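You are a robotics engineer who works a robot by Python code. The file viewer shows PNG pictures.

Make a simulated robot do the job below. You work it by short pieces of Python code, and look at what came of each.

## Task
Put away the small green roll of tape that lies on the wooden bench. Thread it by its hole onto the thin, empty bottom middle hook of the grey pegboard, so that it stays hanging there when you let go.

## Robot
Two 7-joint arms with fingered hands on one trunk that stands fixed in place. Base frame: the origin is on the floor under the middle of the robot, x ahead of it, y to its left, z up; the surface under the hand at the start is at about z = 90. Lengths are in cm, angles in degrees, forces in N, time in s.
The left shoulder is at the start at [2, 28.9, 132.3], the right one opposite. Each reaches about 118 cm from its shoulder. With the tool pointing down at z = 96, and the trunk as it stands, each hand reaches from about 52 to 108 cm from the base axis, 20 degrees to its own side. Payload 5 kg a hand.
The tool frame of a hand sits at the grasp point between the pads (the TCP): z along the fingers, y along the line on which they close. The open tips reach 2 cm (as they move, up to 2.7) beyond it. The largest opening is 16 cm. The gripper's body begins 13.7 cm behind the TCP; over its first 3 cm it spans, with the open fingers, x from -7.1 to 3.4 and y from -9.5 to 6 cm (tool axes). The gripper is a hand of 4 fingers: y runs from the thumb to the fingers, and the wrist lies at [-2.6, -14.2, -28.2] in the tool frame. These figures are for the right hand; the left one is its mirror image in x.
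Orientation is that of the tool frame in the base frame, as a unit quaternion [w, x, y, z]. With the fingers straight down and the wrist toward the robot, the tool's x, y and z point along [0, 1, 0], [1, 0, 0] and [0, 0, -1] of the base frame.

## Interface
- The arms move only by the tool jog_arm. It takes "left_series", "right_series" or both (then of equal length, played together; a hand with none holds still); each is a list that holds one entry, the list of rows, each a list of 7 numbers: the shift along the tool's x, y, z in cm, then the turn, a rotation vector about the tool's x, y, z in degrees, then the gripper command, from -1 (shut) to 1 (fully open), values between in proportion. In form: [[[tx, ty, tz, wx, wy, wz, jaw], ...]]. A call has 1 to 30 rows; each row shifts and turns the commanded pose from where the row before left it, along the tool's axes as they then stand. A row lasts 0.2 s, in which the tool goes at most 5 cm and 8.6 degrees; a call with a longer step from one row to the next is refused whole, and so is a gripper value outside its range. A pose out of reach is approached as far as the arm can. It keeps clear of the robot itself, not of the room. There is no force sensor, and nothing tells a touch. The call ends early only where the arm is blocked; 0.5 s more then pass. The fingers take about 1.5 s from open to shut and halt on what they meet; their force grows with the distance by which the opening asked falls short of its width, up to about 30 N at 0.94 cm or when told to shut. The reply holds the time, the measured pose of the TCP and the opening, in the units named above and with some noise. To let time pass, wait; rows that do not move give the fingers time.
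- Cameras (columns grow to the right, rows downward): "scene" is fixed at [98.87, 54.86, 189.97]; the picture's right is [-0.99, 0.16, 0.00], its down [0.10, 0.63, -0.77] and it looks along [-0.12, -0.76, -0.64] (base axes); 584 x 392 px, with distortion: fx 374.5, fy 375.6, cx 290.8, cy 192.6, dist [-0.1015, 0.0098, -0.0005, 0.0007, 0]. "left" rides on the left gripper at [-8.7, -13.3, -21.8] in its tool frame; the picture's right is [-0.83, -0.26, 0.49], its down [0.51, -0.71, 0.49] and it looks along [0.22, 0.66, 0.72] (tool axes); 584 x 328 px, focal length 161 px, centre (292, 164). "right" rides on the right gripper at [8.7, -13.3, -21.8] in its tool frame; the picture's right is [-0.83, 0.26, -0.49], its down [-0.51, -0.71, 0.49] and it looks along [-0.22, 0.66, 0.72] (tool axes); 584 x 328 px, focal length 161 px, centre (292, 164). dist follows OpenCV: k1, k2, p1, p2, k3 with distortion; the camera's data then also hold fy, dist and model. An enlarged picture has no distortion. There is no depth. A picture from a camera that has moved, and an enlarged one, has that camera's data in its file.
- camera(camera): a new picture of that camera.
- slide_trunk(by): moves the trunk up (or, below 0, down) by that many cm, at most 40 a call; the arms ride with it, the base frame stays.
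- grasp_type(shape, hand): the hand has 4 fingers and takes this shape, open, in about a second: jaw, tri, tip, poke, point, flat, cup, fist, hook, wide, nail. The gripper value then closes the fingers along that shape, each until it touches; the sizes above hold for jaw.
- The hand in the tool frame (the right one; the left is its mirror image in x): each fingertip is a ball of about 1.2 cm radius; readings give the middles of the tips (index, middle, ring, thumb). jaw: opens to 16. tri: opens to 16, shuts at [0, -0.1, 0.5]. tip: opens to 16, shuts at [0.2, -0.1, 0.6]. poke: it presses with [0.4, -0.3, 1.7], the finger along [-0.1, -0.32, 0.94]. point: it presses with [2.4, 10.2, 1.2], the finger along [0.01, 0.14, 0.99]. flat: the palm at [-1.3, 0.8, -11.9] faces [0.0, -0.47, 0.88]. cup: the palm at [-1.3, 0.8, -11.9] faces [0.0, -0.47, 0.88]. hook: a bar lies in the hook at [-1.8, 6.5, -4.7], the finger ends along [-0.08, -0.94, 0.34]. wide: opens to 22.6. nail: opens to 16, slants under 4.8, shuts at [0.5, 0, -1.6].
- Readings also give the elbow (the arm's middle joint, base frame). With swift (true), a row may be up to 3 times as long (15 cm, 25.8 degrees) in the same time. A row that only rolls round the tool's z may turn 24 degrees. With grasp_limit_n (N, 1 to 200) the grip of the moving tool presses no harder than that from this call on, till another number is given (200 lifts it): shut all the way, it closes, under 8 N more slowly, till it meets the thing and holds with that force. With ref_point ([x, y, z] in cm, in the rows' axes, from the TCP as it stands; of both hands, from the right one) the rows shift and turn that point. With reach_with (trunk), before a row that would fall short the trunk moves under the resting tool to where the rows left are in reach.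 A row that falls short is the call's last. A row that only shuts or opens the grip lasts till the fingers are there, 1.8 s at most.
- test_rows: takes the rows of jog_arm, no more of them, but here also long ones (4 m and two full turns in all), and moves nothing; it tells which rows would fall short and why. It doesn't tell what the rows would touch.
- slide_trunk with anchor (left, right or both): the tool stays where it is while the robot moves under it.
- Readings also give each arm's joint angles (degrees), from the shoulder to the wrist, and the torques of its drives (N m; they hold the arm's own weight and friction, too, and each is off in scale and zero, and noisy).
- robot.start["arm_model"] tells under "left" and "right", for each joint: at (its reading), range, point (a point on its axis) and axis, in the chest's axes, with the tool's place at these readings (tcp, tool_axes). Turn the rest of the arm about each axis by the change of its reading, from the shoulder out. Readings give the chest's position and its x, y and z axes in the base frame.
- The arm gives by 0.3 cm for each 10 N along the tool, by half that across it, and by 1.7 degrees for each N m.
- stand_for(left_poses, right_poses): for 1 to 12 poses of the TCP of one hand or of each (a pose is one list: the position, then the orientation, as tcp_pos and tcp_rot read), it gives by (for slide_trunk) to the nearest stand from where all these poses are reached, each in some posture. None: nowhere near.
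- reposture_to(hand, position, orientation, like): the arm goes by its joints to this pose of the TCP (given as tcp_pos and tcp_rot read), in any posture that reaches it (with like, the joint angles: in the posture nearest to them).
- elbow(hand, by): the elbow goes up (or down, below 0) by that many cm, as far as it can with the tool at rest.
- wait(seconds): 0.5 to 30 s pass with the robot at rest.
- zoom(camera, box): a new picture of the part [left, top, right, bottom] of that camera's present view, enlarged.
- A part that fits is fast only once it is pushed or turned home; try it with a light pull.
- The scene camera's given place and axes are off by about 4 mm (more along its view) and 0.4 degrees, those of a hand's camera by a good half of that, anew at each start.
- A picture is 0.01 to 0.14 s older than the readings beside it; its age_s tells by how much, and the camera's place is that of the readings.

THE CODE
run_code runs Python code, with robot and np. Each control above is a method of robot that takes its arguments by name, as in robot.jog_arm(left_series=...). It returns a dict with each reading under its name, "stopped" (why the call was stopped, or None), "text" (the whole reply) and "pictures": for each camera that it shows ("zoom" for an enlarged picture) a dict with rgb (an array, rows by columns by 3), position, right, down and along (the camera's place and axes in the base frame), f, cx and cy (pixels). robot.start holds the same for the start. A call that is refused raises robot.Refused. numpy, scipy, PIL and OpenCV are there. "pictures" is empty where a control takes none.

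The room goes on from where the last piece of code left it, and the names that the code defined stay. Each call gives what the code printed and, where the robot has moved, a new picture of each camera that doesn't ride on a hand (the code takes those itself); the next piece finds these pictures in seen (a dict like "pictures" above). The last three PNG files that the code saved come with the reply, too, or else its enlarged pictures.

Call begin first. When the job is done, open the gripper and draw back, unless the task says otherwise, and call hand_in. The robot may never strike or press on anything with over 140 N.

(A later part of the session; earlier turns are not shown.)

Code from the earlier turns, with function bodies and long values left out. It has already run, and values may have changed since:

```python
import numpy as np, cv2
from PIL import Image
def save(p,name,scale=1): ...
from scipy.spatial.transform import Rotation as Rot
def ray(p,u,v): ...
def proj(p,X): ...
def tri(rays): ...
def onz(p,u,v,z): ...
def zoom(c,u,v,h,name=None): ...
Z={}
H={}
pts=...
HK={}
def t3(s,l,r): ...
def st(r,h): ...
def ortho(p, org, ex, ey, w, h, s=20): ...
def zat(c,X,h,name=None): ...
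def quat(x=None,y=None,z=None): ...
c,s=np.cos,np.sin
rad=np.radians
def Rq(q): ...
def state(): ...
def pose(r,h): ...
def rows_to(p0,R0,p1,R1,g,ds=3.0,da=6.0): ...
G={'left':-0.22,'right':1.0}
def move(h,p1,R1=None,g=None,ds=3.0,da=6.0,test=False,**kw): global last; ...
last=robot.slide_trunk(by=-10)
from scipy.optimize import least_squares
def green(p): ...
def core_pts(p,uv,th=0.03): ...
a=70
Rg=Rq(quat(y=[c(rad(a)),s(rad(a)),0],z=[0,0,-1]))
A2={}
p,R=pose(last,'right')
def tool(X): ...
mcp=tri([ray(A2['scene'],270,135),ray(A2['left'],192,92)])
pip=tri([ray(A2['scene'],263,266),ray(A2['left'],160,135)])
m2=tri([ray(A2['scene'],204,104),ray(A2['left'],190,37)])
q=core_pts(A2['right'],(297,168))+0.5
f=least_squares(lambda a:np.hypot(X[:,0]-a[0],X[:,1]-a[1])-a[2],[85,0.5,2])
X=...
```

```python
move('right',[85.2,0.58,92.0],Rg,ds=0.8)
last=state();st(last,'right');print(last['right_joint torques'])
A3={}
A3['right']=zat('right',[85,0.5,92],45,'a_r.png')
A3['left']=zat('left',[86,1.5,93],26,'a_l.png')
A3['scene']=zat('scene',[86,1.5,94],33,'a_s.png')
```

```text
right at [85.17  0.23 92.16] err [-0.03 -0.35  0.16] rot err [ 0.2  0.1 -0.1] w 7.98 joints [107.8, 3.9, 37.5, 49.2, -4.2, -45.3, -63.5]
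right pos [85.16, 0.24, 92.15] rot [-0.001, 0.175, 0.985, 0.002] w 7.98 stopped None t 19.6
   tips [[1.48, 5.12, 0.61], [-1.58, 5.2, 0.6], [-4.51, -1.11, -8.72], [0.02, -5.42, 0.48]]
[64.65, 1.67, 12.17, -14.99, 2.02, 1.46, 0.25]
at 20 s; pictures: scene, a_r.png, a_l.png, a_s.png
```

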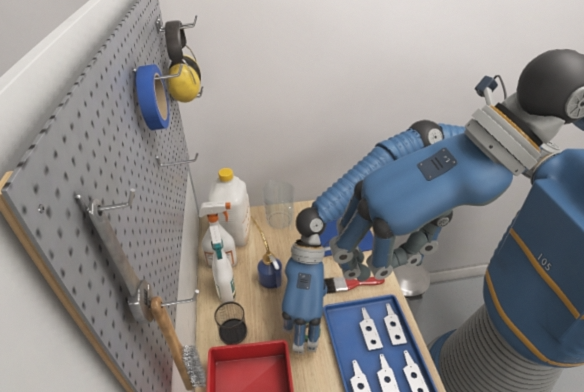

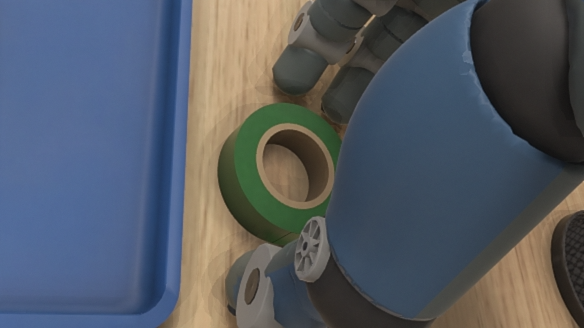

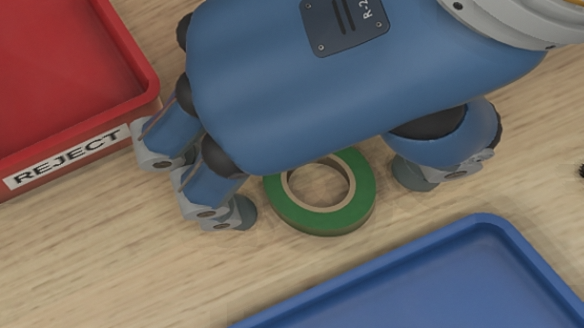

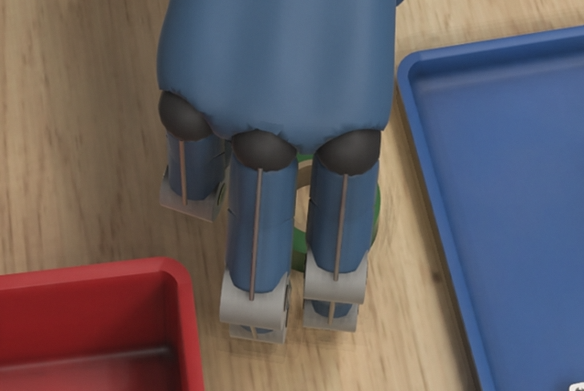

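```python
move('right',[85.2,0.55,91.92],Rg,ds=0.8)
st(last,'right');print(last['right_joint torques'])
last=robot.jog_arm(right_series=[[[0,0,0,0,0,0,-1]]],grasp_limit_n=7);G['right']=-1
st(last,'right')
last=robot.wait(seconds=0.8);st(last,'right');print(last['right_joint torques'])
A3={}
A3['right']=zat('right',[85,0.5,92],45,'a_r.png')
A3['left']=zat('left',[86,1.5,93],26,'a_l.png')
```

```text
right at [85.18  0.53 92.07] err [-0.02 -0.02  0.15] rot err [-0.2 -0.3  0.2] w 7.94 joints [107.8, 3.4, 37.4, 49.1, -4.4, -45.2, -63.6]
right pos [85.18, 0.53, 92.07] rot [0.003, 0.172, 0.985, -0.001] w 7.94 stopped None t 20.3
   tips [[1.41, 5.16, 0.68], [-1.58, 5.2, 0.6], [-4.51, -1.11, -8.72], [0.02, -5.42, 0.48]]
[61.17, 0.88, 11.24, -13.82, 1.92, 1.6, 0.18]
right pos [85.36, 0.82, 92.14] rot [0.002, 0.172, 0.985, 0.0] w 6.32 stopped None t 21.2
   tips [[1.52, 4.33, 0.66], [-1.57, 4.12, 0.59], [-4.51, -1.11, -8.72], [0.07, -4.75, 0.53]]
right pos [85.38, 0.82, 92.14] rot [0.001, 0.173, 0.985, 0.001] w 5.22 stopped None t 22.0
   tips [[1.6, 3.66, 0.66], [-1.7, 3.54, 0.64], [-4.49, -1.1, -8.92], [0.04, -4.54, 0.43]]
[60.81, 1.59, 10.24, -13.61, 1.27, 1.14, 0.1]
at 22 s; pictures: scene, a_r.png, a_l.png
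```

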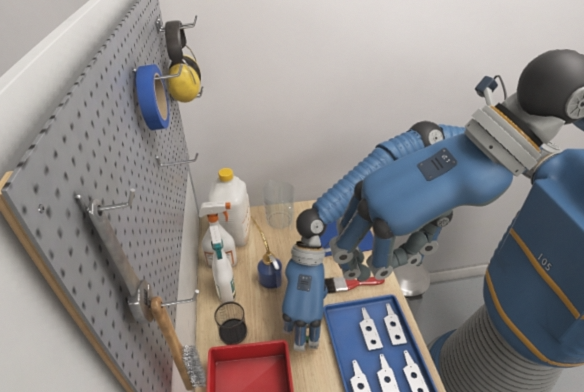

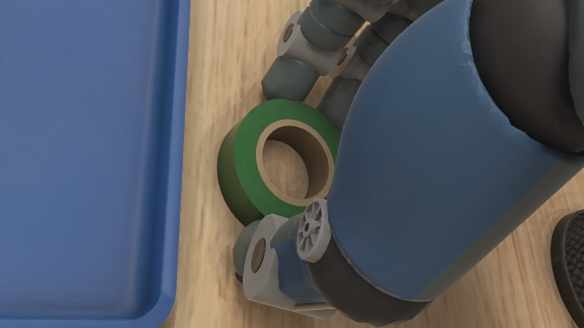

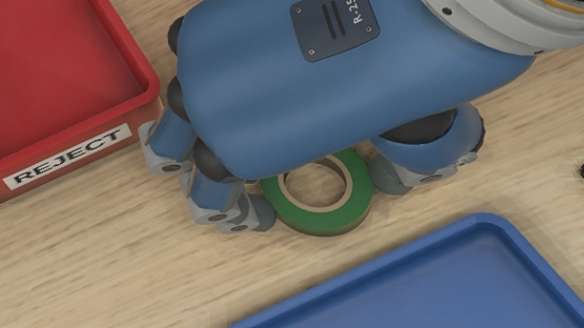

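```python
last=state();st(last,'right')
p,R=pose(last,'right')
move('right',p+[0,0,4],Rg,ds=0.8)
move('right',p+[-1,-1,14],Rg,ds=2)
last=state();st(last,'right')
p,R=pose(last,'right')
A4={}
A4['right']=zat('right',p,45,'a_r.png')
A4['left']=zat('left',p,33,'a_l.png')
A4['scene']=zat('scene',p,45,'a_s.png')
```

```text
right pos [85.35, 0.82, 92.14] rot [0.002, 0.172, 0.985, 0.0] w 5.08 stopped None t 22.5
   tips [[1.54, 3.54, 0.71], [-1.64, 3.58, 0.71], [-4.52, -0.95, -9.67], [0.02, -4.36, 0.57]]
right at [85.33  0.78 95.92] err [-0.02 -0.04 -0.22] rot err [-0.2  0.4  0.1] w 5.06 joints [110.2, 2.9, 37.4, 47.8, -4.1, -48.6, -61.8]
right at [ 8.4260e+01 -2.0000e-02  1.0612e+02] err [-0.09  0.16 -0.02] rot err [-0.2 -0.1 -0. ] w 5.06 joints [118.2, 4.1, 37.3, 49.8, -3.6, -53.6, -58.6]
right pos [84.21, -0.03, 106.16] rot [0.0, 0.174, 0.985, -0.001] w 5.06 stopped None t 27.0
   tips [[1.54, 3.54, 0.71], [-1.64, 3.58, 0.71], [-4.5, -0.74, -10.28], [0.02, -4.36, 0.57]]
at 27 s; pictures: scene, a_r.png, a_l.png, a_s.png
```

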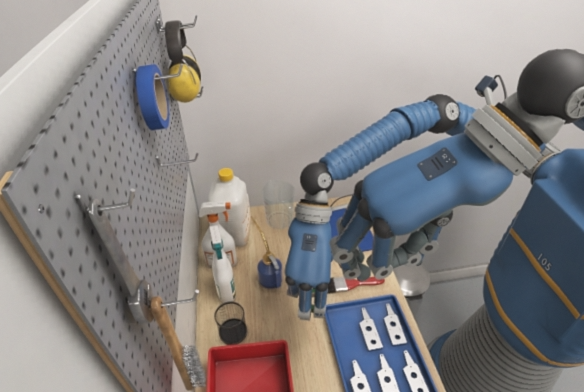

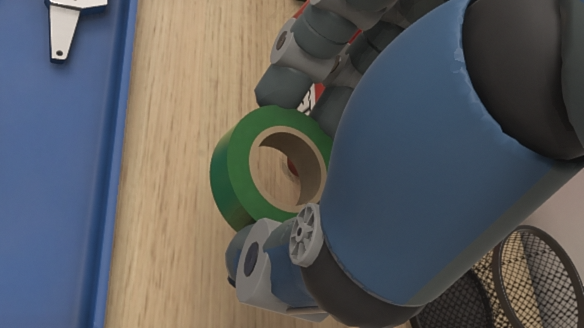

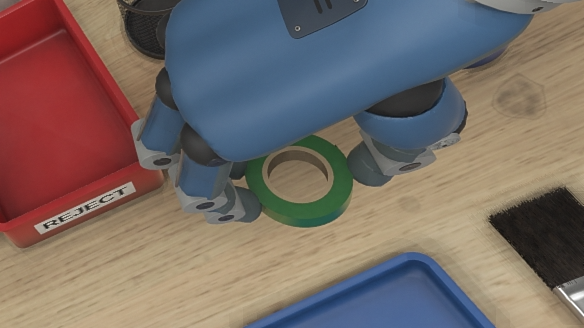

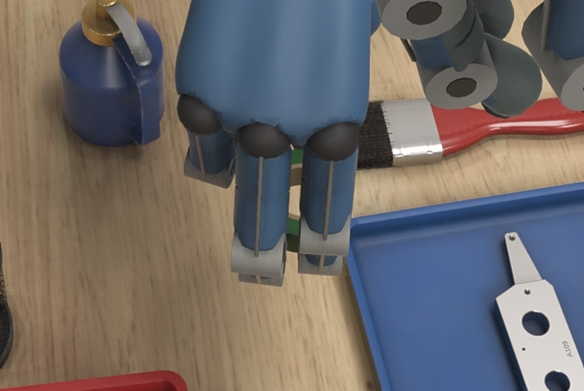

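```python
last=robot.slide_trunk(by=28);st(last,'right');st(last,'left')
def Rh(th,yaw=0): 
    return Rot.from_euler('z',yaw,degrees=True)*Rq(quat(y=[0,1,0],z=[c(rad(th)),0,-s(rad(th))]))
move('right',[94,-8.3,150],Rh(20),test=True)
for th in [0,10,20,30]:
    q=Rh(th).as_quat();print(th,robot.stand_for(right_poses=[[112,-8.3,147,q[3],q[0],q[1],q[2]]])['text'])
```

```text
right pos [84.37, -0.1, 133.98] rot [0.0, 0.173, 0.985, -0.002] w 5.05 stopped None t 31.0
   tips [[1.54, 3.54, 0.71], [-1.59, 3.65, 0.57], [-4.59, -0.58, -10.32], [0.02, -4.36, 0.57]]
left pos [78.73, 20.72, 173.5] rot [-0.001, 0.707, 0.707, -0.001] w 6.16 stopped None t 31.0
   tips [[-1.5, 4.27, 0.62], [1.58, 4.29, 0.59], [4.49, -1.09, -8.7], [0.0, -4.48, 0.5]]
every row is in reach
right fingertips at the last pose, as now bent (base frame): [[93.8, -4.8, 148.5], [94.8, -4.8, 151.4], [85.5, -9.0, 157.8], [94.1, -12.8, 149.9]]
0 by: 0.0
10 by: None
20 by: None
30 by: None
at 31 s; pictures: scene
```

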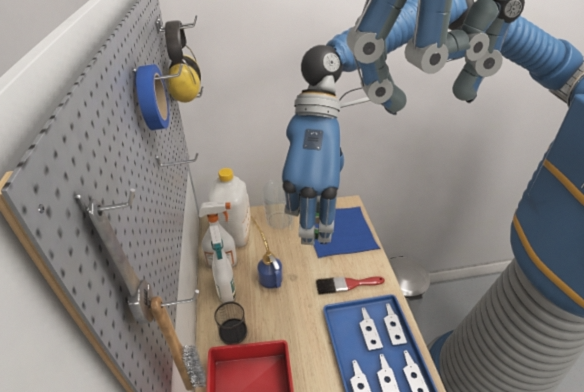

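```python
move('right',[94,-8.3,150],Rh(15),ds=2,da=4.5)
last=state();st(last,'right');print(last['chest position'])
p,R=pose(last,'right')
move('right',[107.5,-8.3,148],Rh(15),test=True)
move('right',[111,-8.3,146],Rh(0),test=True)
A5={}
A5['right']=zat('right',p,45,'a_r.png')
save(robot.camera(camera='left')['pictures']['left'],'left.png',2)
save(robot.camera(camera='right')['pictures']['right'],'right.png',2)
```

```text
right at [ 93.68  -8.64 150.2 ] err [-0.32 -0.34  0.2 ] rot err [ 0.2 -0.  -0.1] w 5.02 joints [131.2, 25.6, 40.7, 91.9, -35.6, 13.0, -94.9]
right pos [93.68, -8.6, 150.19] rot [0.609, 0.002, 0.793, 0.001] w 5.02 stopped None t 35.7
   tips [[1.54, 3.54, 0.71], [-1.59, 3.65, 0.57], [-4.59, -0.58, -10.32], [0.02, -4.36, 0.57]]
[1.35, -0.07, 150.11]
every row is in reach
right fingertips at the last pose, as now bent (base frame): [[107.8, -4.5, 146.3], [108.5, -4.5, 149.3], [98.7, -8.7, 154.9], [108.0, -12.5, 147.8]]
every row is in reach
right fingertips at the last pose, as now bent (base frame): [[111.7, -4.5, 144.5], [111.6, -4.5, 147.6], [100.7, -8.7, 150.4], [111.5, -12.5, 146.0]]
at 36 s; pictures: scene, a_r.png, left.png, right.png
```

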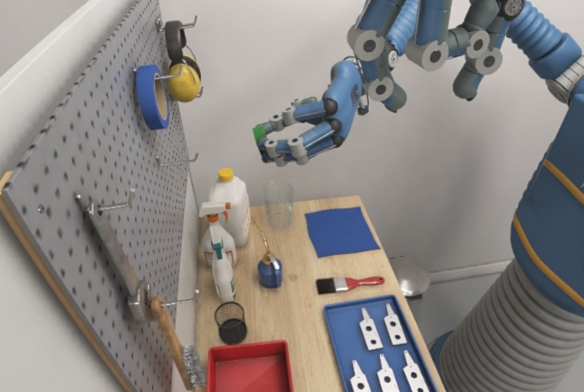

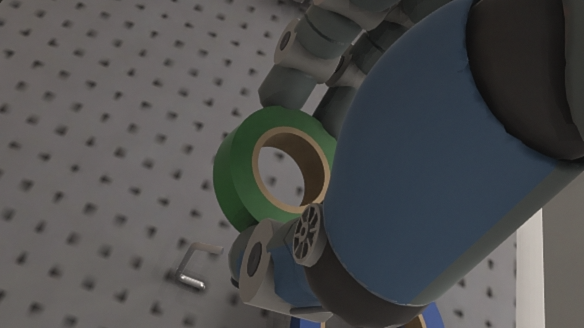

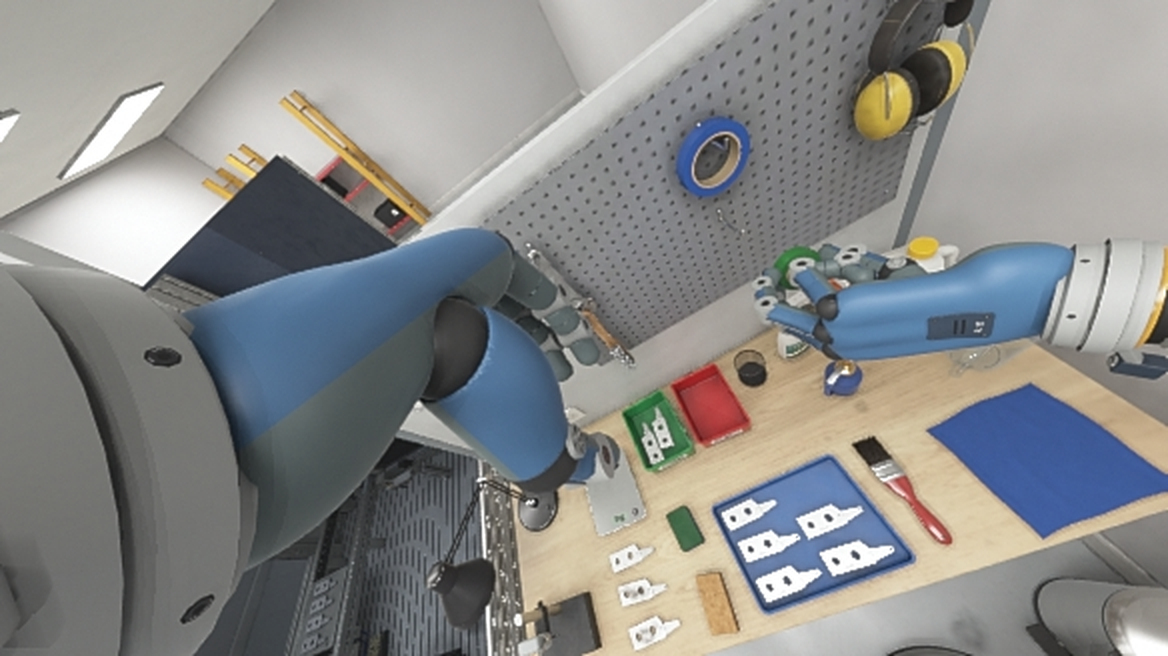

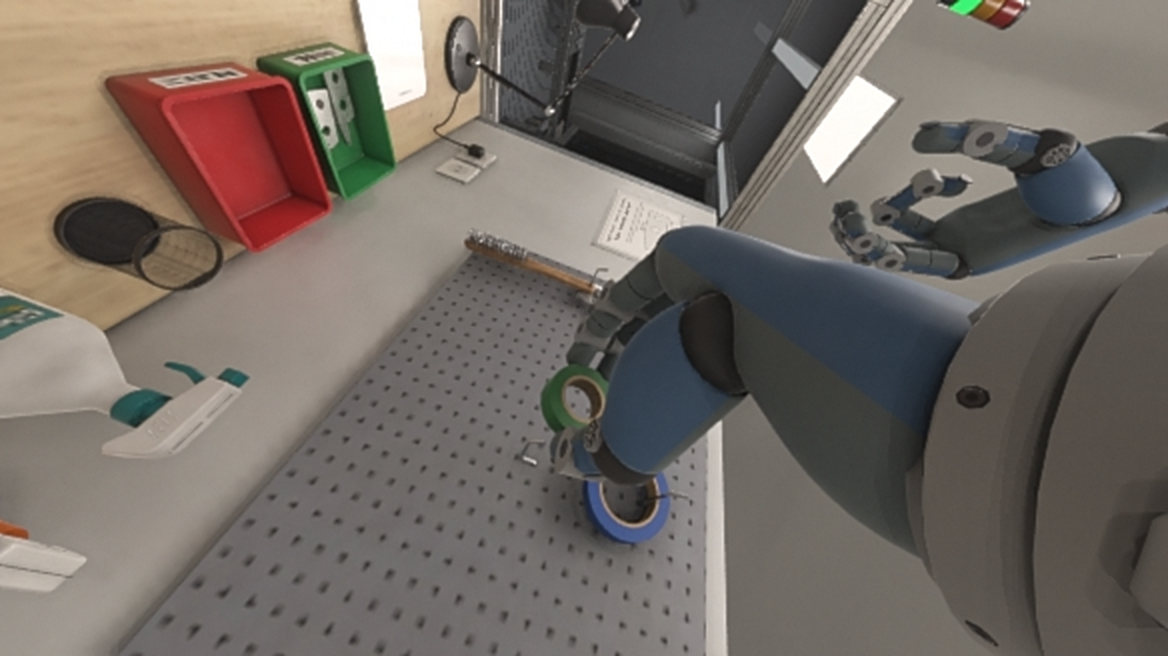

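```python
p,R=pose(last,'right')
T1={}
T1['right']=zat('right',p+R.apply([0,-0.2,1]),26,'a_r.png')
T1['scene']=zat('scene',p+R.apply([0,-0.2,1]),28,'a_s.png')
H2=zat('right',[111,-8.3,147.5],26,'a_h.png')
print({k:proj(H2,v).round(0) for k,v in HK.items()})
pose1=(p,R)
```

```text
{'tip': array([344., 153.]), 'bend': array([298., 143.]), 'root': array([268., 194.]), 'top': array([309., 213.])}
at 36 s; pictures: a_r.png, a_s.png, a_h.png
```

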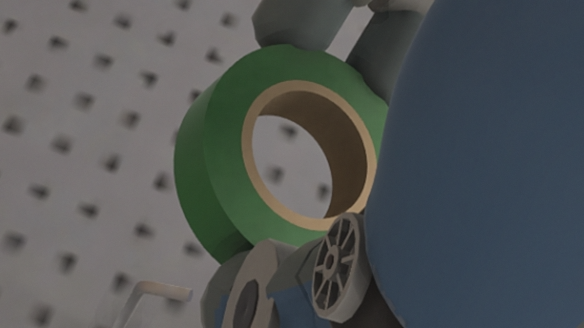

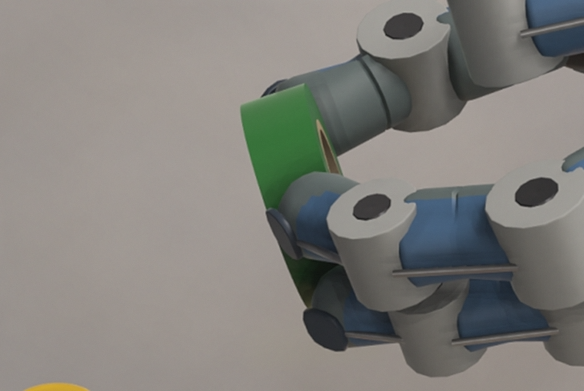

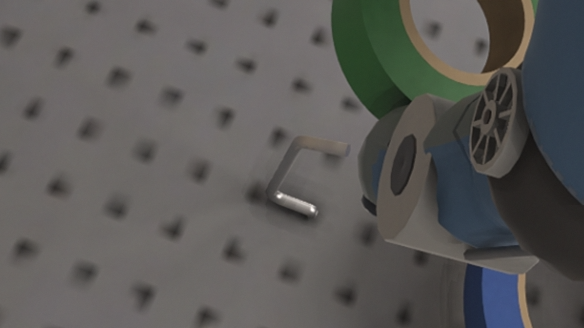

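```python
from scipy.spatial import cKDTree
def projN(p,X):
    d=np.array(X,float)-p['position']
    z=d@p['along']
    return np.stack([p['cx']+p['f']*(d@p['right'])/z,p['cy']+p['f']*(d@p['down'])/z],-1)-0.5
def circ(ps,a,r,dz,n=720):
    p,R=ps
    Rt=Rot.from_rotvec([a[3],a[4],0],degrees=True)
    t=np.linspace(0,2*np.pi,n)
    L=np.stack([r*np.cos(t),r*np.sin(t),np.full(n,dz)],1)
    return p+R.apply(np.array(a[:3])+Rt.apply(L))
def edges(p,lo=12,hi=30):
    lab=cv2.cvtColor(cv2.GaussianBlur(p['rgb'],(0,0),1.0),cv2.COLOR_RGB2LAB)
    e=cv2.Canny(lab,lo,hi);v,u=np.nonzero(e);return np.stack([u,v],1).astype(float)
def overlay(p,ps,a,name,extra=None,S=2):
    im=cv2.resize(p['rgb'],None,fx=S,fy=S,interpolation=cv2.INTER_CUBIC)
    ro,rc,ri,h=a[5:9]
    for r,dz,col in [(ro,-h/2,(255,0,0)),(ro,h/2,(255,0,255)),(rc,-h/2,(255,255,0)),(ri,-h/2,(0,255,255)),(ri,h/2,(0,100,255))]:
        for q in (projN(p,circ(ps,a,r,dz,90))+0.5)*S-0.5: cv2.circle(im,(int(round(q[0])),int(round(q[1]))),1,col,-1)
    if extra is not None:
        for q in (projN(p,extra)+0.5)*S-0.5: cv2.circle(im,(int(round(q[0])),int(round(q[1]))),2,(255,128,0),-1)
    Image.fromarray(im).save(name)
picks=[('right',1,-1,[(241,140),(248,108),(270,86),(298,80),(335,92),(362,122),(376,168),(320,230),(280,215),(252,182)]),
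('right',2,-1,[(251,140),(258,114),(298,91),(340,109),(367,168),(320,219),(280,202),(258,174)]),
('right',2,1,[(268,115),(300,126),(322,152),(331,185),(327,210)]),
('right',0,-1,[(204,140),(214,95),(250,52),(290,43),(340,60),(375,95),(215,195),(245,238)]),
('right',0,1,[(174,155),(181,122),(183,205),(200,242),(215,259)]),
('scene',0,1,[(241,108),(245,140),(252,172),(262,205),(290,272),(303,303)]),
('scene',0,-1,[(305,86),(320,115),(335,155)])]
def res(a):
    out=[]
    for cam,k,sg,uv in picks:
        C=projN(T1[cam],circ(pose1,a,a[5+k],sg*a[8]/2,3000))
        out+=list(cKDTree(C).query(np.array(uv,float))[0]*(1 if cam=='right' else 0.3))
    out+= [(a[5]-3.11)*50,(a[7]-1.72)*50,(a[6]-2.07)*50,(a[8]-1.9)*10]
    return np.array(out)
f=least_squares(res,[0,-0.2,1.1,0,0,3.11,2.07,1.72,1.9],diff_step=None,x_scale=[.1,.1,.1,1,1,.1,.1,.1,.1],jac='3-point')
TA=f.x;print(TA.round(2),np.abs(f.fun).max())
overlay(T1['right'],pose1,TA,'o1.png');overlay(T1['scene'],pose1,TA,'o2.png')
```

```text
[ 0.07 -0.23  0.77  1.18  1.54  3.07  2.03  1.72  1.75] 2.8901523288648296
at 36 s; pictures: o1.png, o2.png
```

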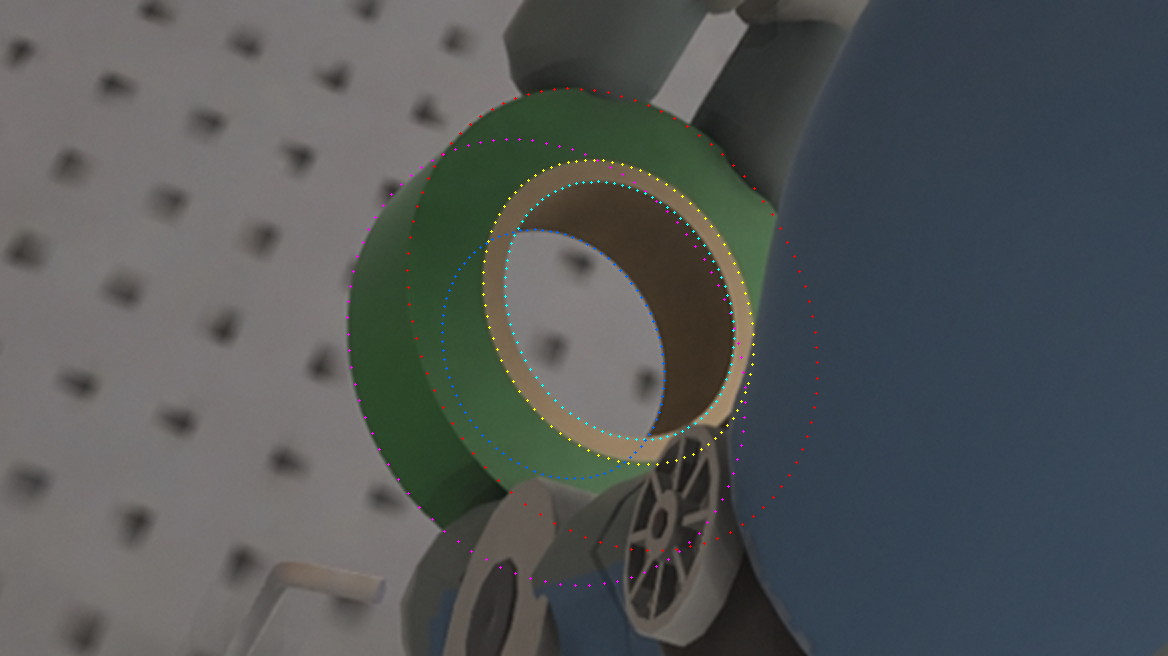

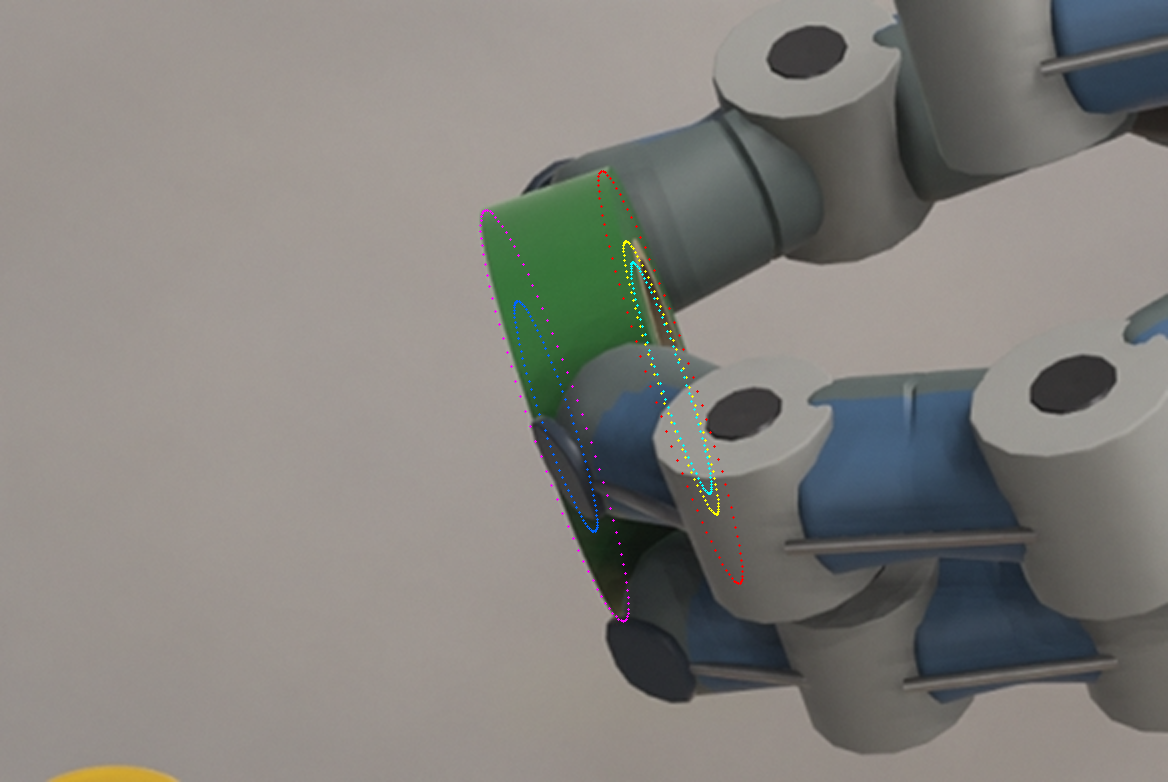

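```python
p2={'tip':(347,149),'bend':(299,143),'root':(274,194),'top':(313,211)}
for k in p2:
    X,e=tri([ray(H2,*p2[k]),ray(H['scene'],*pts[k][0])]);print(k,X.round(2),e)
def tape_to(C,R,**kw):
    return move('right',np.array(C)-R.apply(TA[:3]),R,**kw)
def tape_now():
    p,R=pose(last,'right');return p+R.apply(TA[:3])
tape_to([103.3,-8.3,149.3],Rh(15),ds=1.5)
last=state();print(tape_now().round(2));st(last,'right')
ps=pose(last,'right')
hk=np.array([HK[k] for k in ['tip','bend','root','top']])
V={}
V['right']=zat('right',[106,-8.3,148.3],30)
V['scene']=zat('scene',[108,-8.3,148.3],36)
overlay(V['right'],ps,TA,'o1.png',hk);overlay(V['scene'],ps,TA,'o2.png',hk)
```

```text
tip [107.25  -8.29 149.01] [0.02, 0.02]
bend [108.05  -8.36 147.25] [0.04, 0.04]
root [114.75  -8.29 146.98] [0.1, 0.1]
top [115.25  -8.27 148.83] [0.03, 0.03]
right at [102.55  -7.91 149.4 ] err [-0.02  0.16 -0.17] rot err [ 0.1 -0.2 -0.1] w 5.25 joints [116.0, 24.3, 56.7, 72.3, -46.5, 0.5, -95.1]
[103.32  -8.14 149.11]
right pos [102.59, -7.91, 149.38] rot [0.609, 0.001, 0.793, 0.0] w 5.25 stopped None t 38.9
   tips [[1.61, 3.59, 0.65], [-1.51, 3.59, 0.55], [-4.59, -0.58, -10.32], [0.05, -4.37, 0.43]]
at 39 s; pictures: scene, o1.png, o2.png
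```

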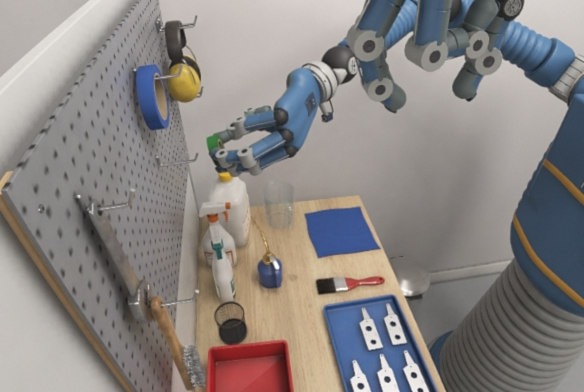

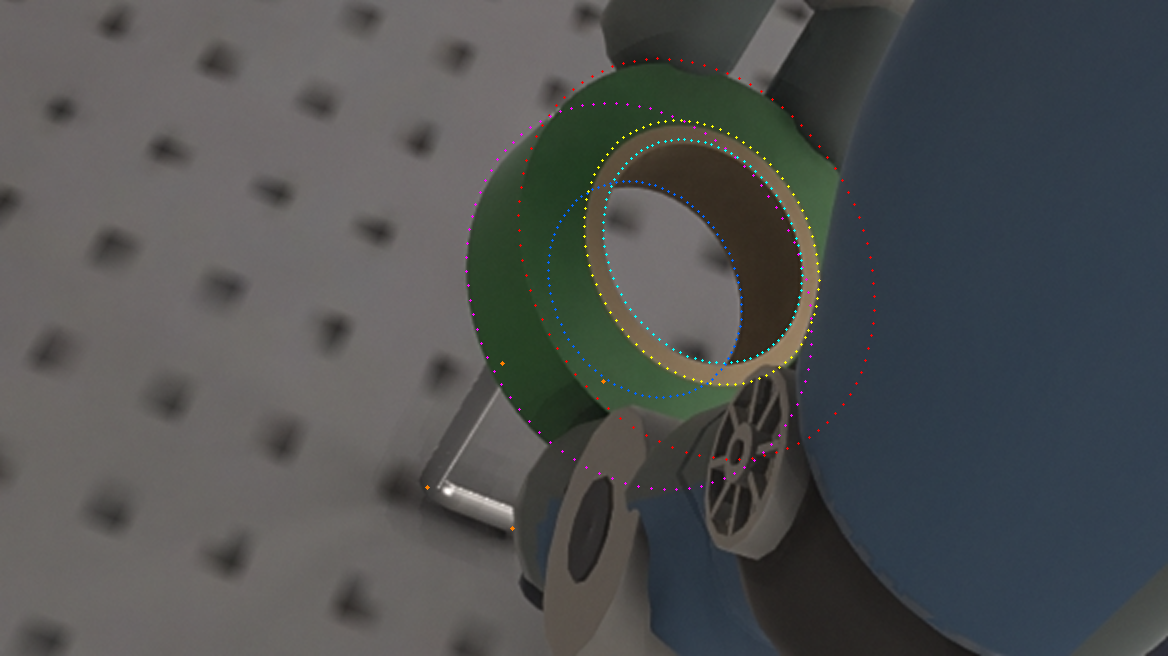

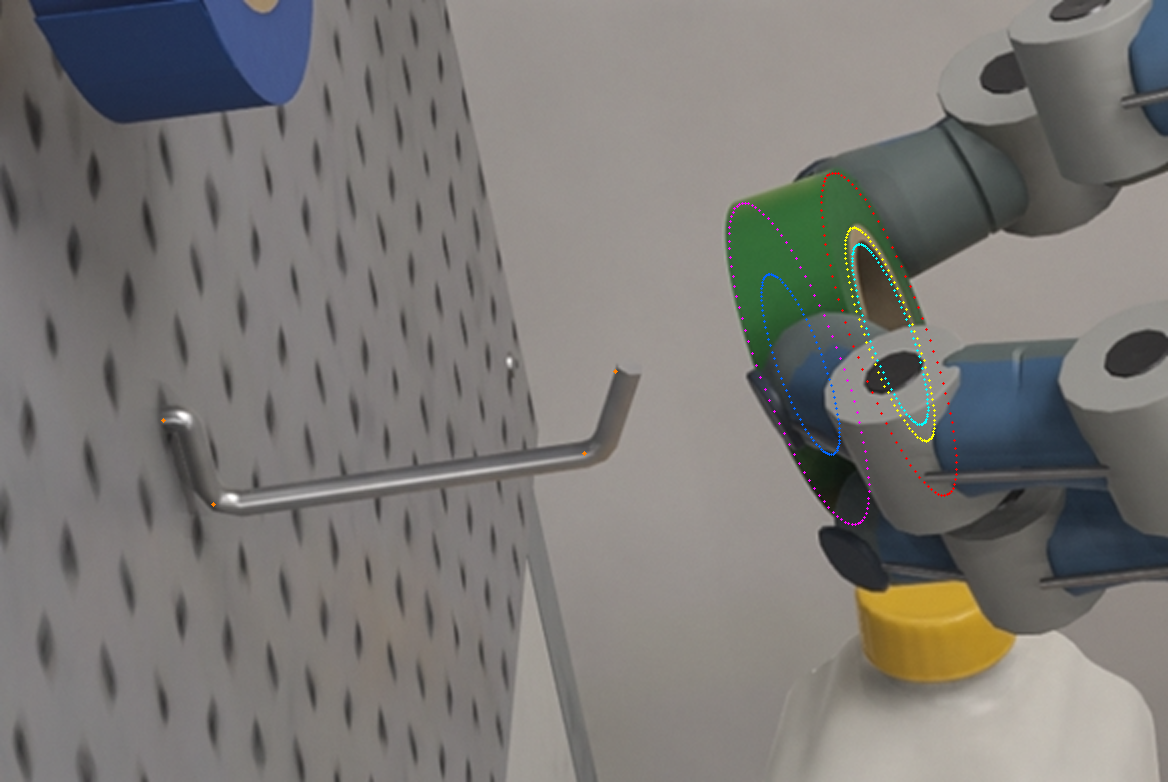

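```python
hk=np.array([[107.25,-8.3,149.0],[108.05,-8.32,147.25],[114.75,-8.3,146.96],[115.25,-8.28,148.83]])
TA[1]-=0.04
rod=np.vstack([np.linspace(hk[0],hk[1],40),np.linspace(hk[1],hk[2],140)])
def clear(C,R):
    L=R.inv().apply(rod-C);r=np.hypot(L[:,0],L[:,1])
    dr=np.maximum(np.maximum(1.72-r,r-3.1),0);dz=np.maximum(np.abs(L[:,2])-0.92,0)
    return np.hypot(dr,dz).min()-0.23
for th in [15,20]:
    for x in np.arange(105.5,111.1,0.5):
        zs=np.arange(146.5,150,0.05);cl=[clear(np.array([x,-8.3,z]),Rh(th)) for z in zs]
        print(th,x,zs[np.argmax(cl)].round(2),round(max(cl),2),end=' | ')
    print()
tape_to([105.9,-8.3,148.9],Rh(20),ds=0.7,da=1.5)
def look():
    global last
    last=state();C=tape_now();ps=pose(last,'right');print('tape',C.round(2),'clear',clear(C,ps[1]).round(2),last['right_fingertips'])
    V['right']=zat('right',C+[1,0,0],30)
    V['scene']=zat('scene',[110,-8.3,148.3],36)
    overlay(V['right'],ps,TA,'o1.png',hk);overlay(V['scene'],ps,TA,'o2.png',hk)
look()
```

```text
15 105.5 149.35 1.59 | 15 106.0 149.1 1.25 | 15 106.5 148.7 0.96 | 15 107.0 148.35 0.77 | 15 107.5 148.15 0.73 | 15 108.0 148.05 0.73 | 15 108.5 147.8 0.84 | 15 109.0 147.4 1.08 | 15 109.5 147.2 1.24 | 15 110.0 147.15 1.23 | 15 110.5 147.15 1.24 | 15 111.0 147.1 1.23 | 
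20 105.5 149.6 1.66 | 20 106.0 149.25 1.33 | 20 106.5 148.85 1.07 | 20 107.0 148.4 0.84 | 20 107.5 148.2 0.79 | 20 108.0 148.0 0.8 | 20 108.5 147.7 0.91 | 20 109.0 147.25 1.16 | 20 109.5 147.2 1.12 | 20 110.0 147.15 1.12 | 20 110.5 147.15 1.13 | 20 111.0 147.1 1.11 | 
right at [105.17  -7.92 149.17] err [-0.03  0.11 -0.06] rot err [-0.1 -0.4 -0.1] w 5.25 joints [110.6, 22.4, 65.9, 62.1, -46.9, -11.5, -97.8]
tape [105.85  -8.2  148.86] clear 0.94 [[1.61, 3.59, 0.65], [-1.51, 3.59, 0.55], [-4.59, -0.58, -10.32], [0.05, -4.37, 0.43]]
at 41 s; pictures: scene, o1.png, o2.png
```

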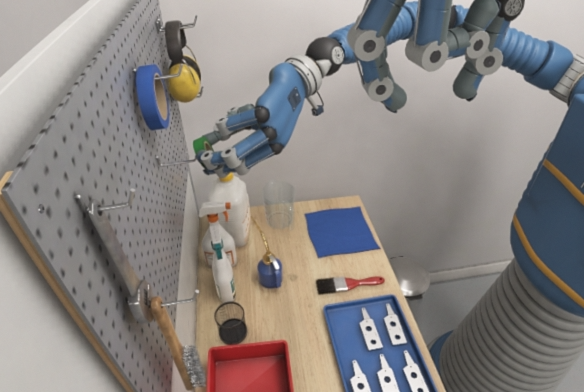

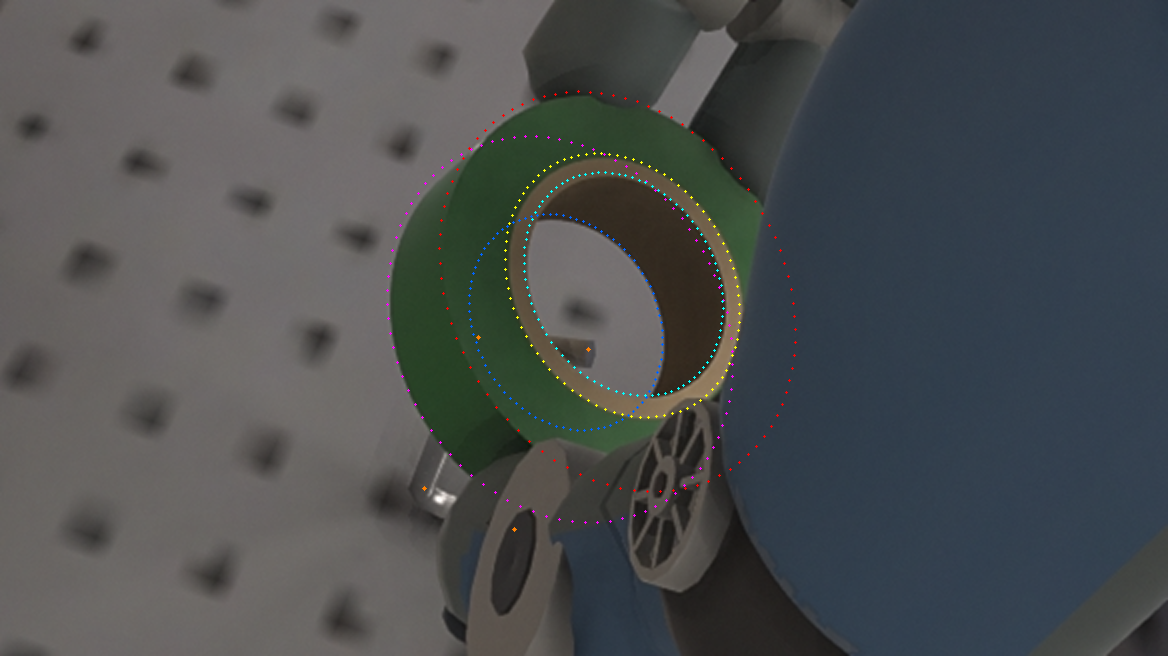

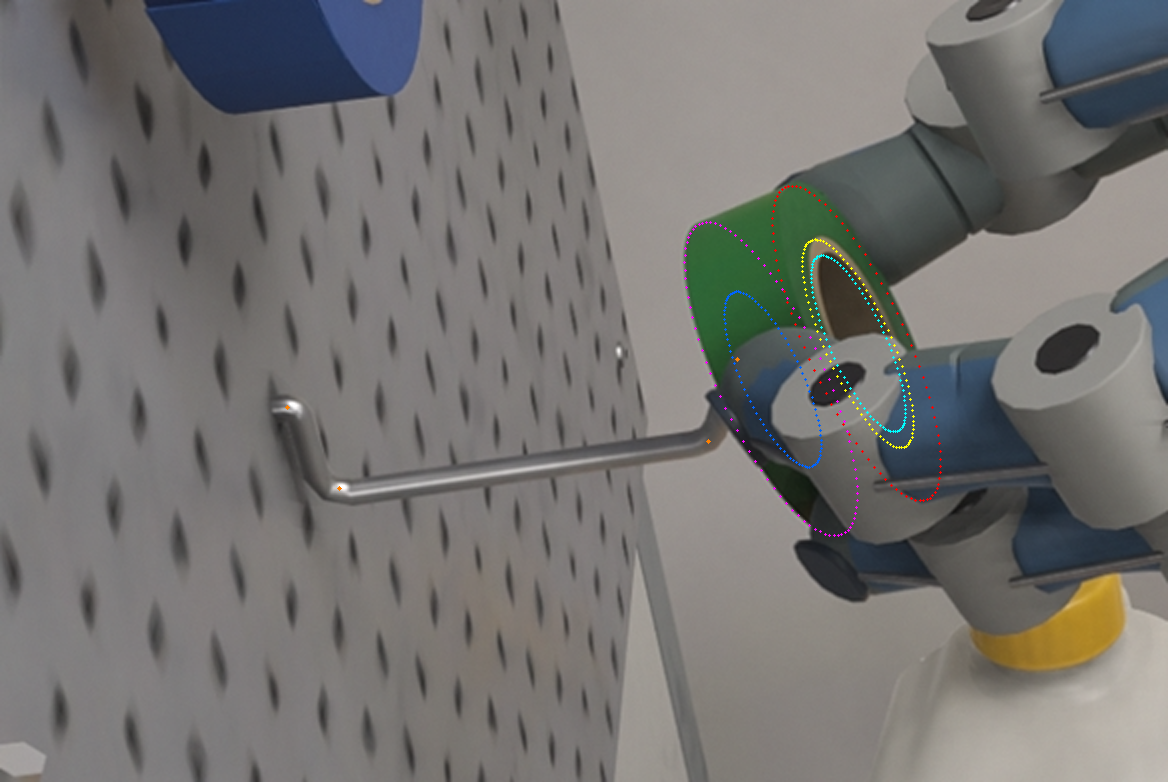

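```python
tape_to([107.0,-8.3,148.45],Rh(20),ds=0.4,da=1.5)
print(tape_now().round(2))
tape_to([107.9,-8.3,148.05],Rh(20),ds=0.4,da=1.5)
look()
```

```text
right at [106.15  -8.16 148.99] err [-0.15 -0.13  0.21] rot err [0.  0.5 0. ] w 5.25 joints [108.6, 21.6, 68.8, 58.7, -46.4, -14.2, -100.1]
[106.85  -8.43 148.65]
right at [107.32  -7.91 148.37] err [ 0.12  0.12 -0.01] rot err [-0.1 -0.   0.1] w 5.25 joints [106.2, 20.5, 71.7, 55.4, -46.1, -15.4, -103.4]
tape [108.01  -8.19 148.04] clear 0.75 [[1.61, 3.59, 0.65], [-1.51, 3.59, 0.55], [-4.59, -0.58, -10.32], [0.05, -4.37, 0.43]]
at 44 s; pictures: scene, o1.png, o2.png
```

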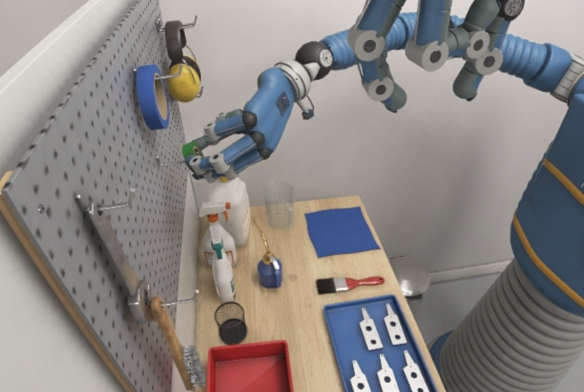

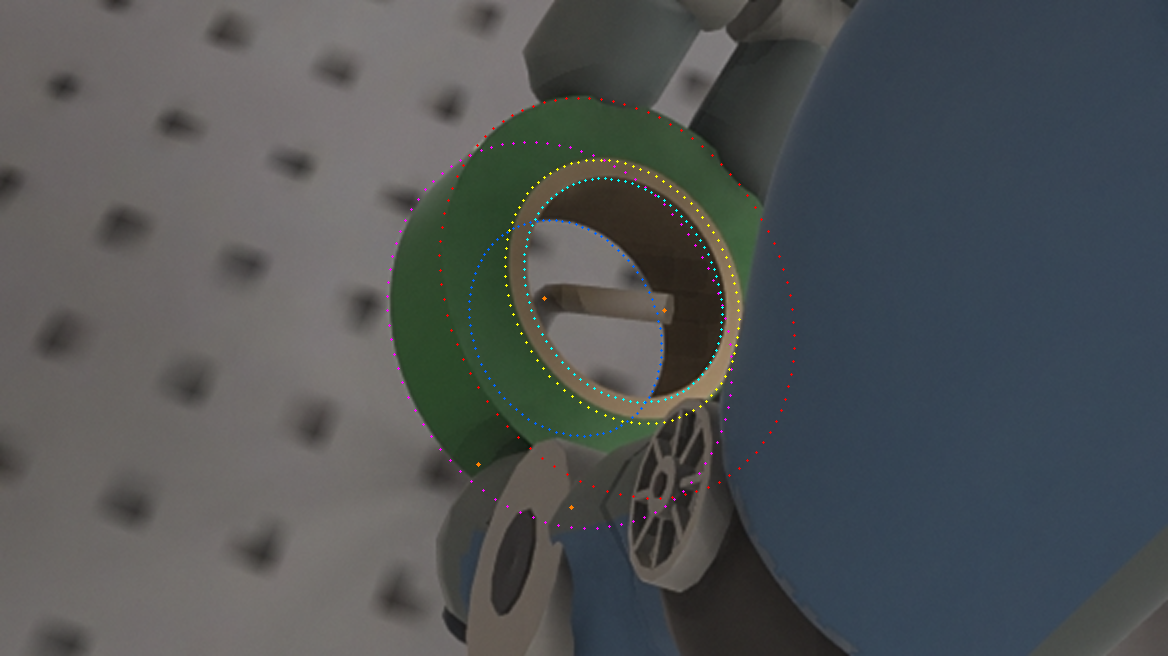

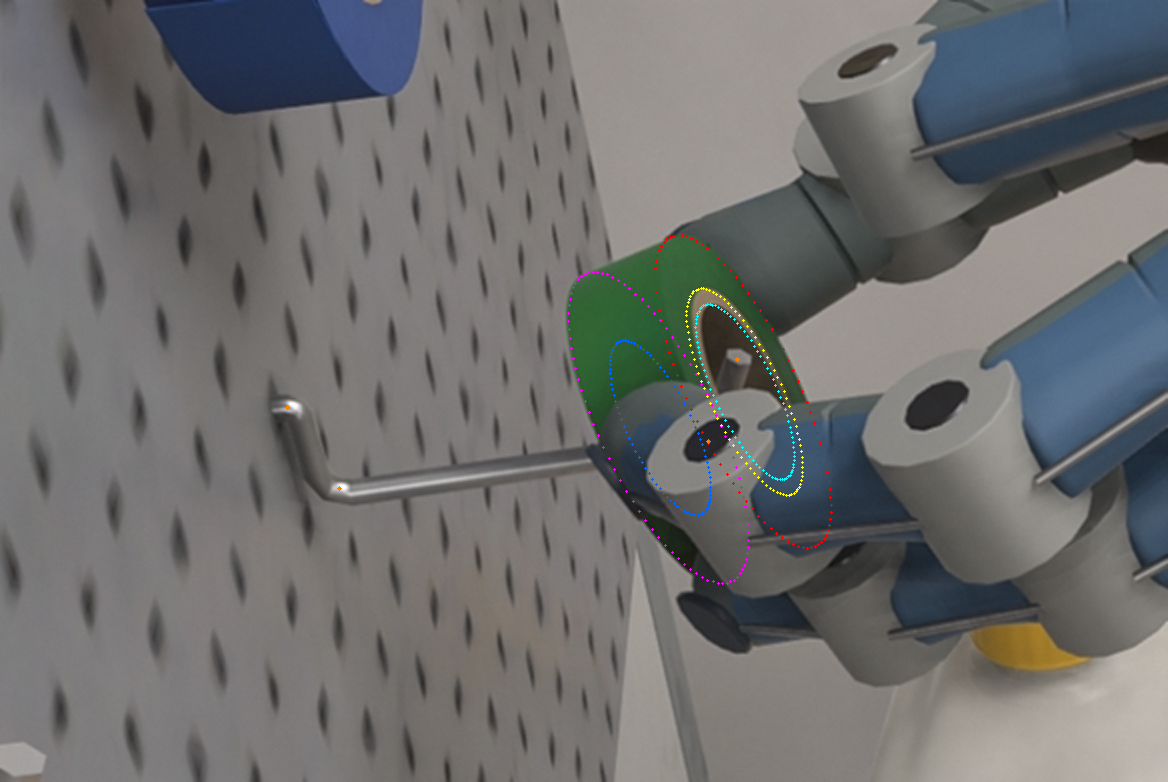

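```python
tape_to([109.2,-8.3,147.25],Rh(18),ds=0.4,da=1.5)
print(tape_now().round(2))
tape_to([110.3,-8.3,147.1],Rh(10),ds=0.4,da=1.5)
print(tape_now().round(2))
tape_to([111.1,-8.3,146.8],Rh(4),ds=0.4,da=1.5)
look()
```

```text
right at [108.54  -8.11 147.56] err [ 0.05 -0.08  0.  ] rot err [ 0.4 -0.2  0.3] w 5.25 joints [103.0, 20.2, 75.3, 53.3, -46.1, -14.8, -108.1]
[109.25  -8.37 147.25]
right at [109.59  -8.03 147.17] err [ 0.04  0.   -0.14] rot err [-0.4  0.1  0.1] w 5.25 joints [98.7, 21.3, 79.6, 55.4, -48.1, -7.9, -116.0]
[110.34  -8.3  146.96]
right at [110.37  -7.98 147.11] err [0.03 0.05 0.18] rot err [ 0.  -0.1  0. ] w 5.25 joints [91.8, 21.9, 89.8, 55.8, -50.6, -5.1, -126.3]
tape [111.14  -8.26 146.96] clear 1.31 [[1.61, 3.59, 0.65], [-1.51, 3.59, 0.55], [-4.59, -0.58, -10.32], [0.05, -4.37, 0.43]]
at 50 s; pictures: scene, o1.png, o2.png
```

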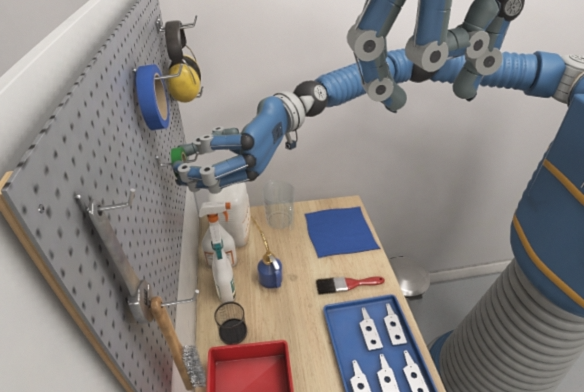

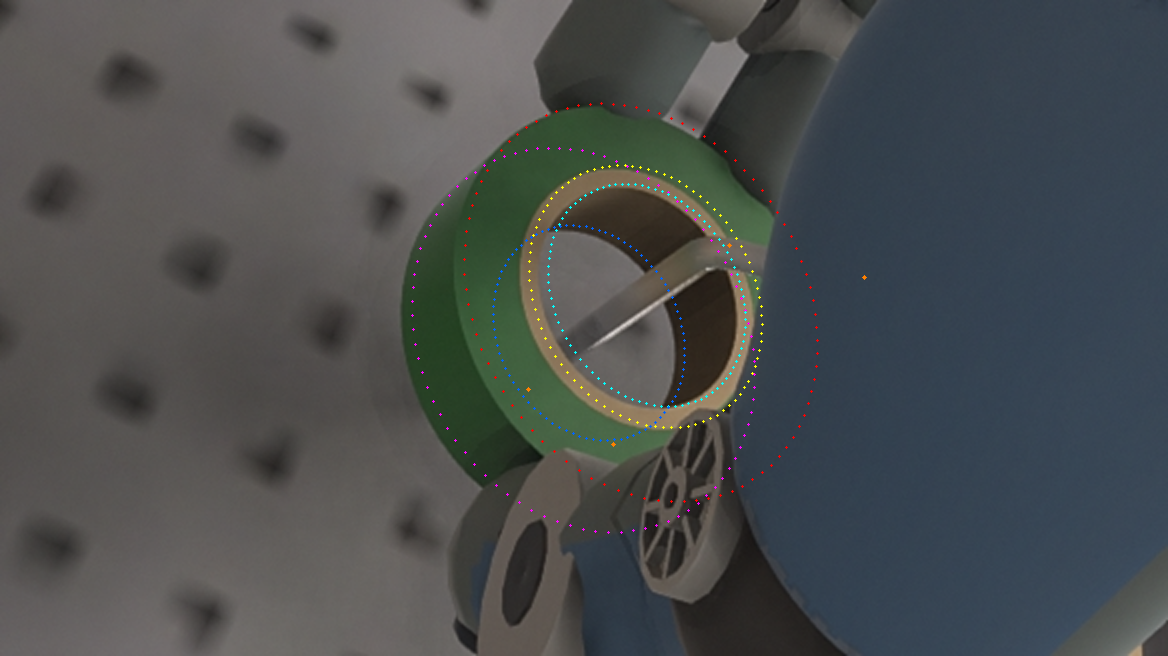

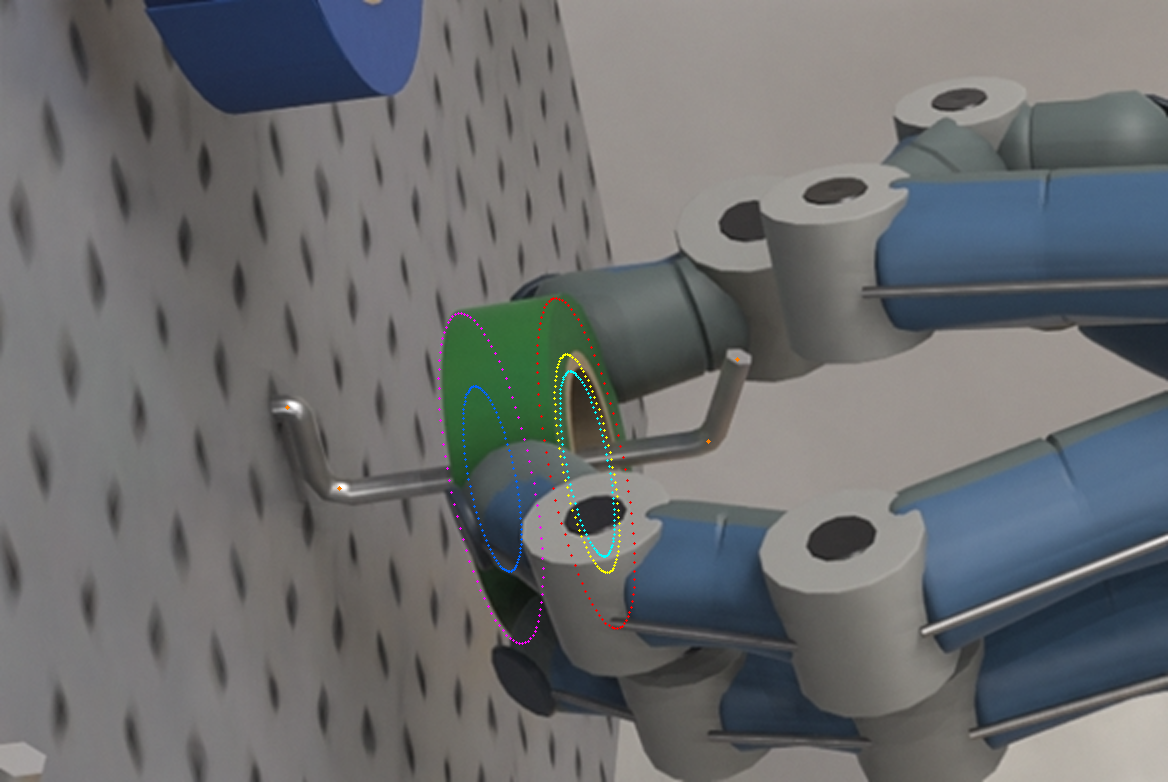

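```python
tape_to([111.2,-8.3,145.75],Rh(3.5),ds=0.3,da=1.5)
last=state();print(tape_now().round(2));st(last,'right')
for g in [-0.25,-0.1,0.1,0.25]:
    last=robot.jog_arm(right_series=[[[0,0,0,0,0,0,g]]]);G['right']=g;st(last,'right')
last=robot.wait(seconds=1.5)
V['right']=zat('right',[111,-8.3,146],40,'o1.png')
V['scene']=zat('scene',[110,-8.3,147],40,'o2.png')
```

```text
right at [110.33  -8.08 146.  ] err [-0.1  -0.05  0.13] rot err [0.1 0.1 0.1] w 5.25 joints [89.9, 21.9, 91.8, 55.8, -51.1, -5.1, -128.2]
[111.09  -8.34 145.89]
right pos [110.32, -8.07, 146.01] rot [0.685, 0.0, 0.729, 0.001] w 5.25 stopped None t 51.5
   tips [[1.61, 3.59, 0.65], [-1.51, 3.59, 0.55], [-4.59, -0.58, -10.32], [0.05, -4.37, 0.43]]
right pos [110.33, -8.07, 146.01] rot [0.685, 0.0, 0.729, 0.001] w 5.95 stopped None t 52.8
   tips [[1.49, 4.22, 0.68], [-1.49, 4.18, 0.64], [-4.5, -1.1, -8.96], [-0.04, -4.38, 0.38]]
right pos [110.32, -8.07, 146.02] rot [0.685, 0.0, 0.729, 0.001] w 6.97 stopped None t 53.6
   tips [[1.54, 4.8, 0.67], [-1.5, 4.76, 0.71], [-4.5, -1.06, -8.72], [-0.02, -4.96, 0.34]]
right pos [110.32, -8.07, 146.02] rot [0.685, 0.0, 0.729, 0.001] w 8.55 stopped None t 54.4
   tips [[1.5, 5.79, 0.58], [-1.58, 5.64, 0.59], [-4.5, -1.06, -8.72], [-0.02, -5.62, 0.41]]
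right pos [110.32, -8.07, 146.02] rot [0.685, 0.0, 0.729, 0.001] w 9.88 stopped None t 55.2
   tips [[1.55, 6.25, 0.71], [-1.5, 6.2, 0.6], [-4.5, -1.06, -8.72], [-0.02, -6.36, 0.44]]
at 57 s; pictures: scene, o1.png, o2.png
```

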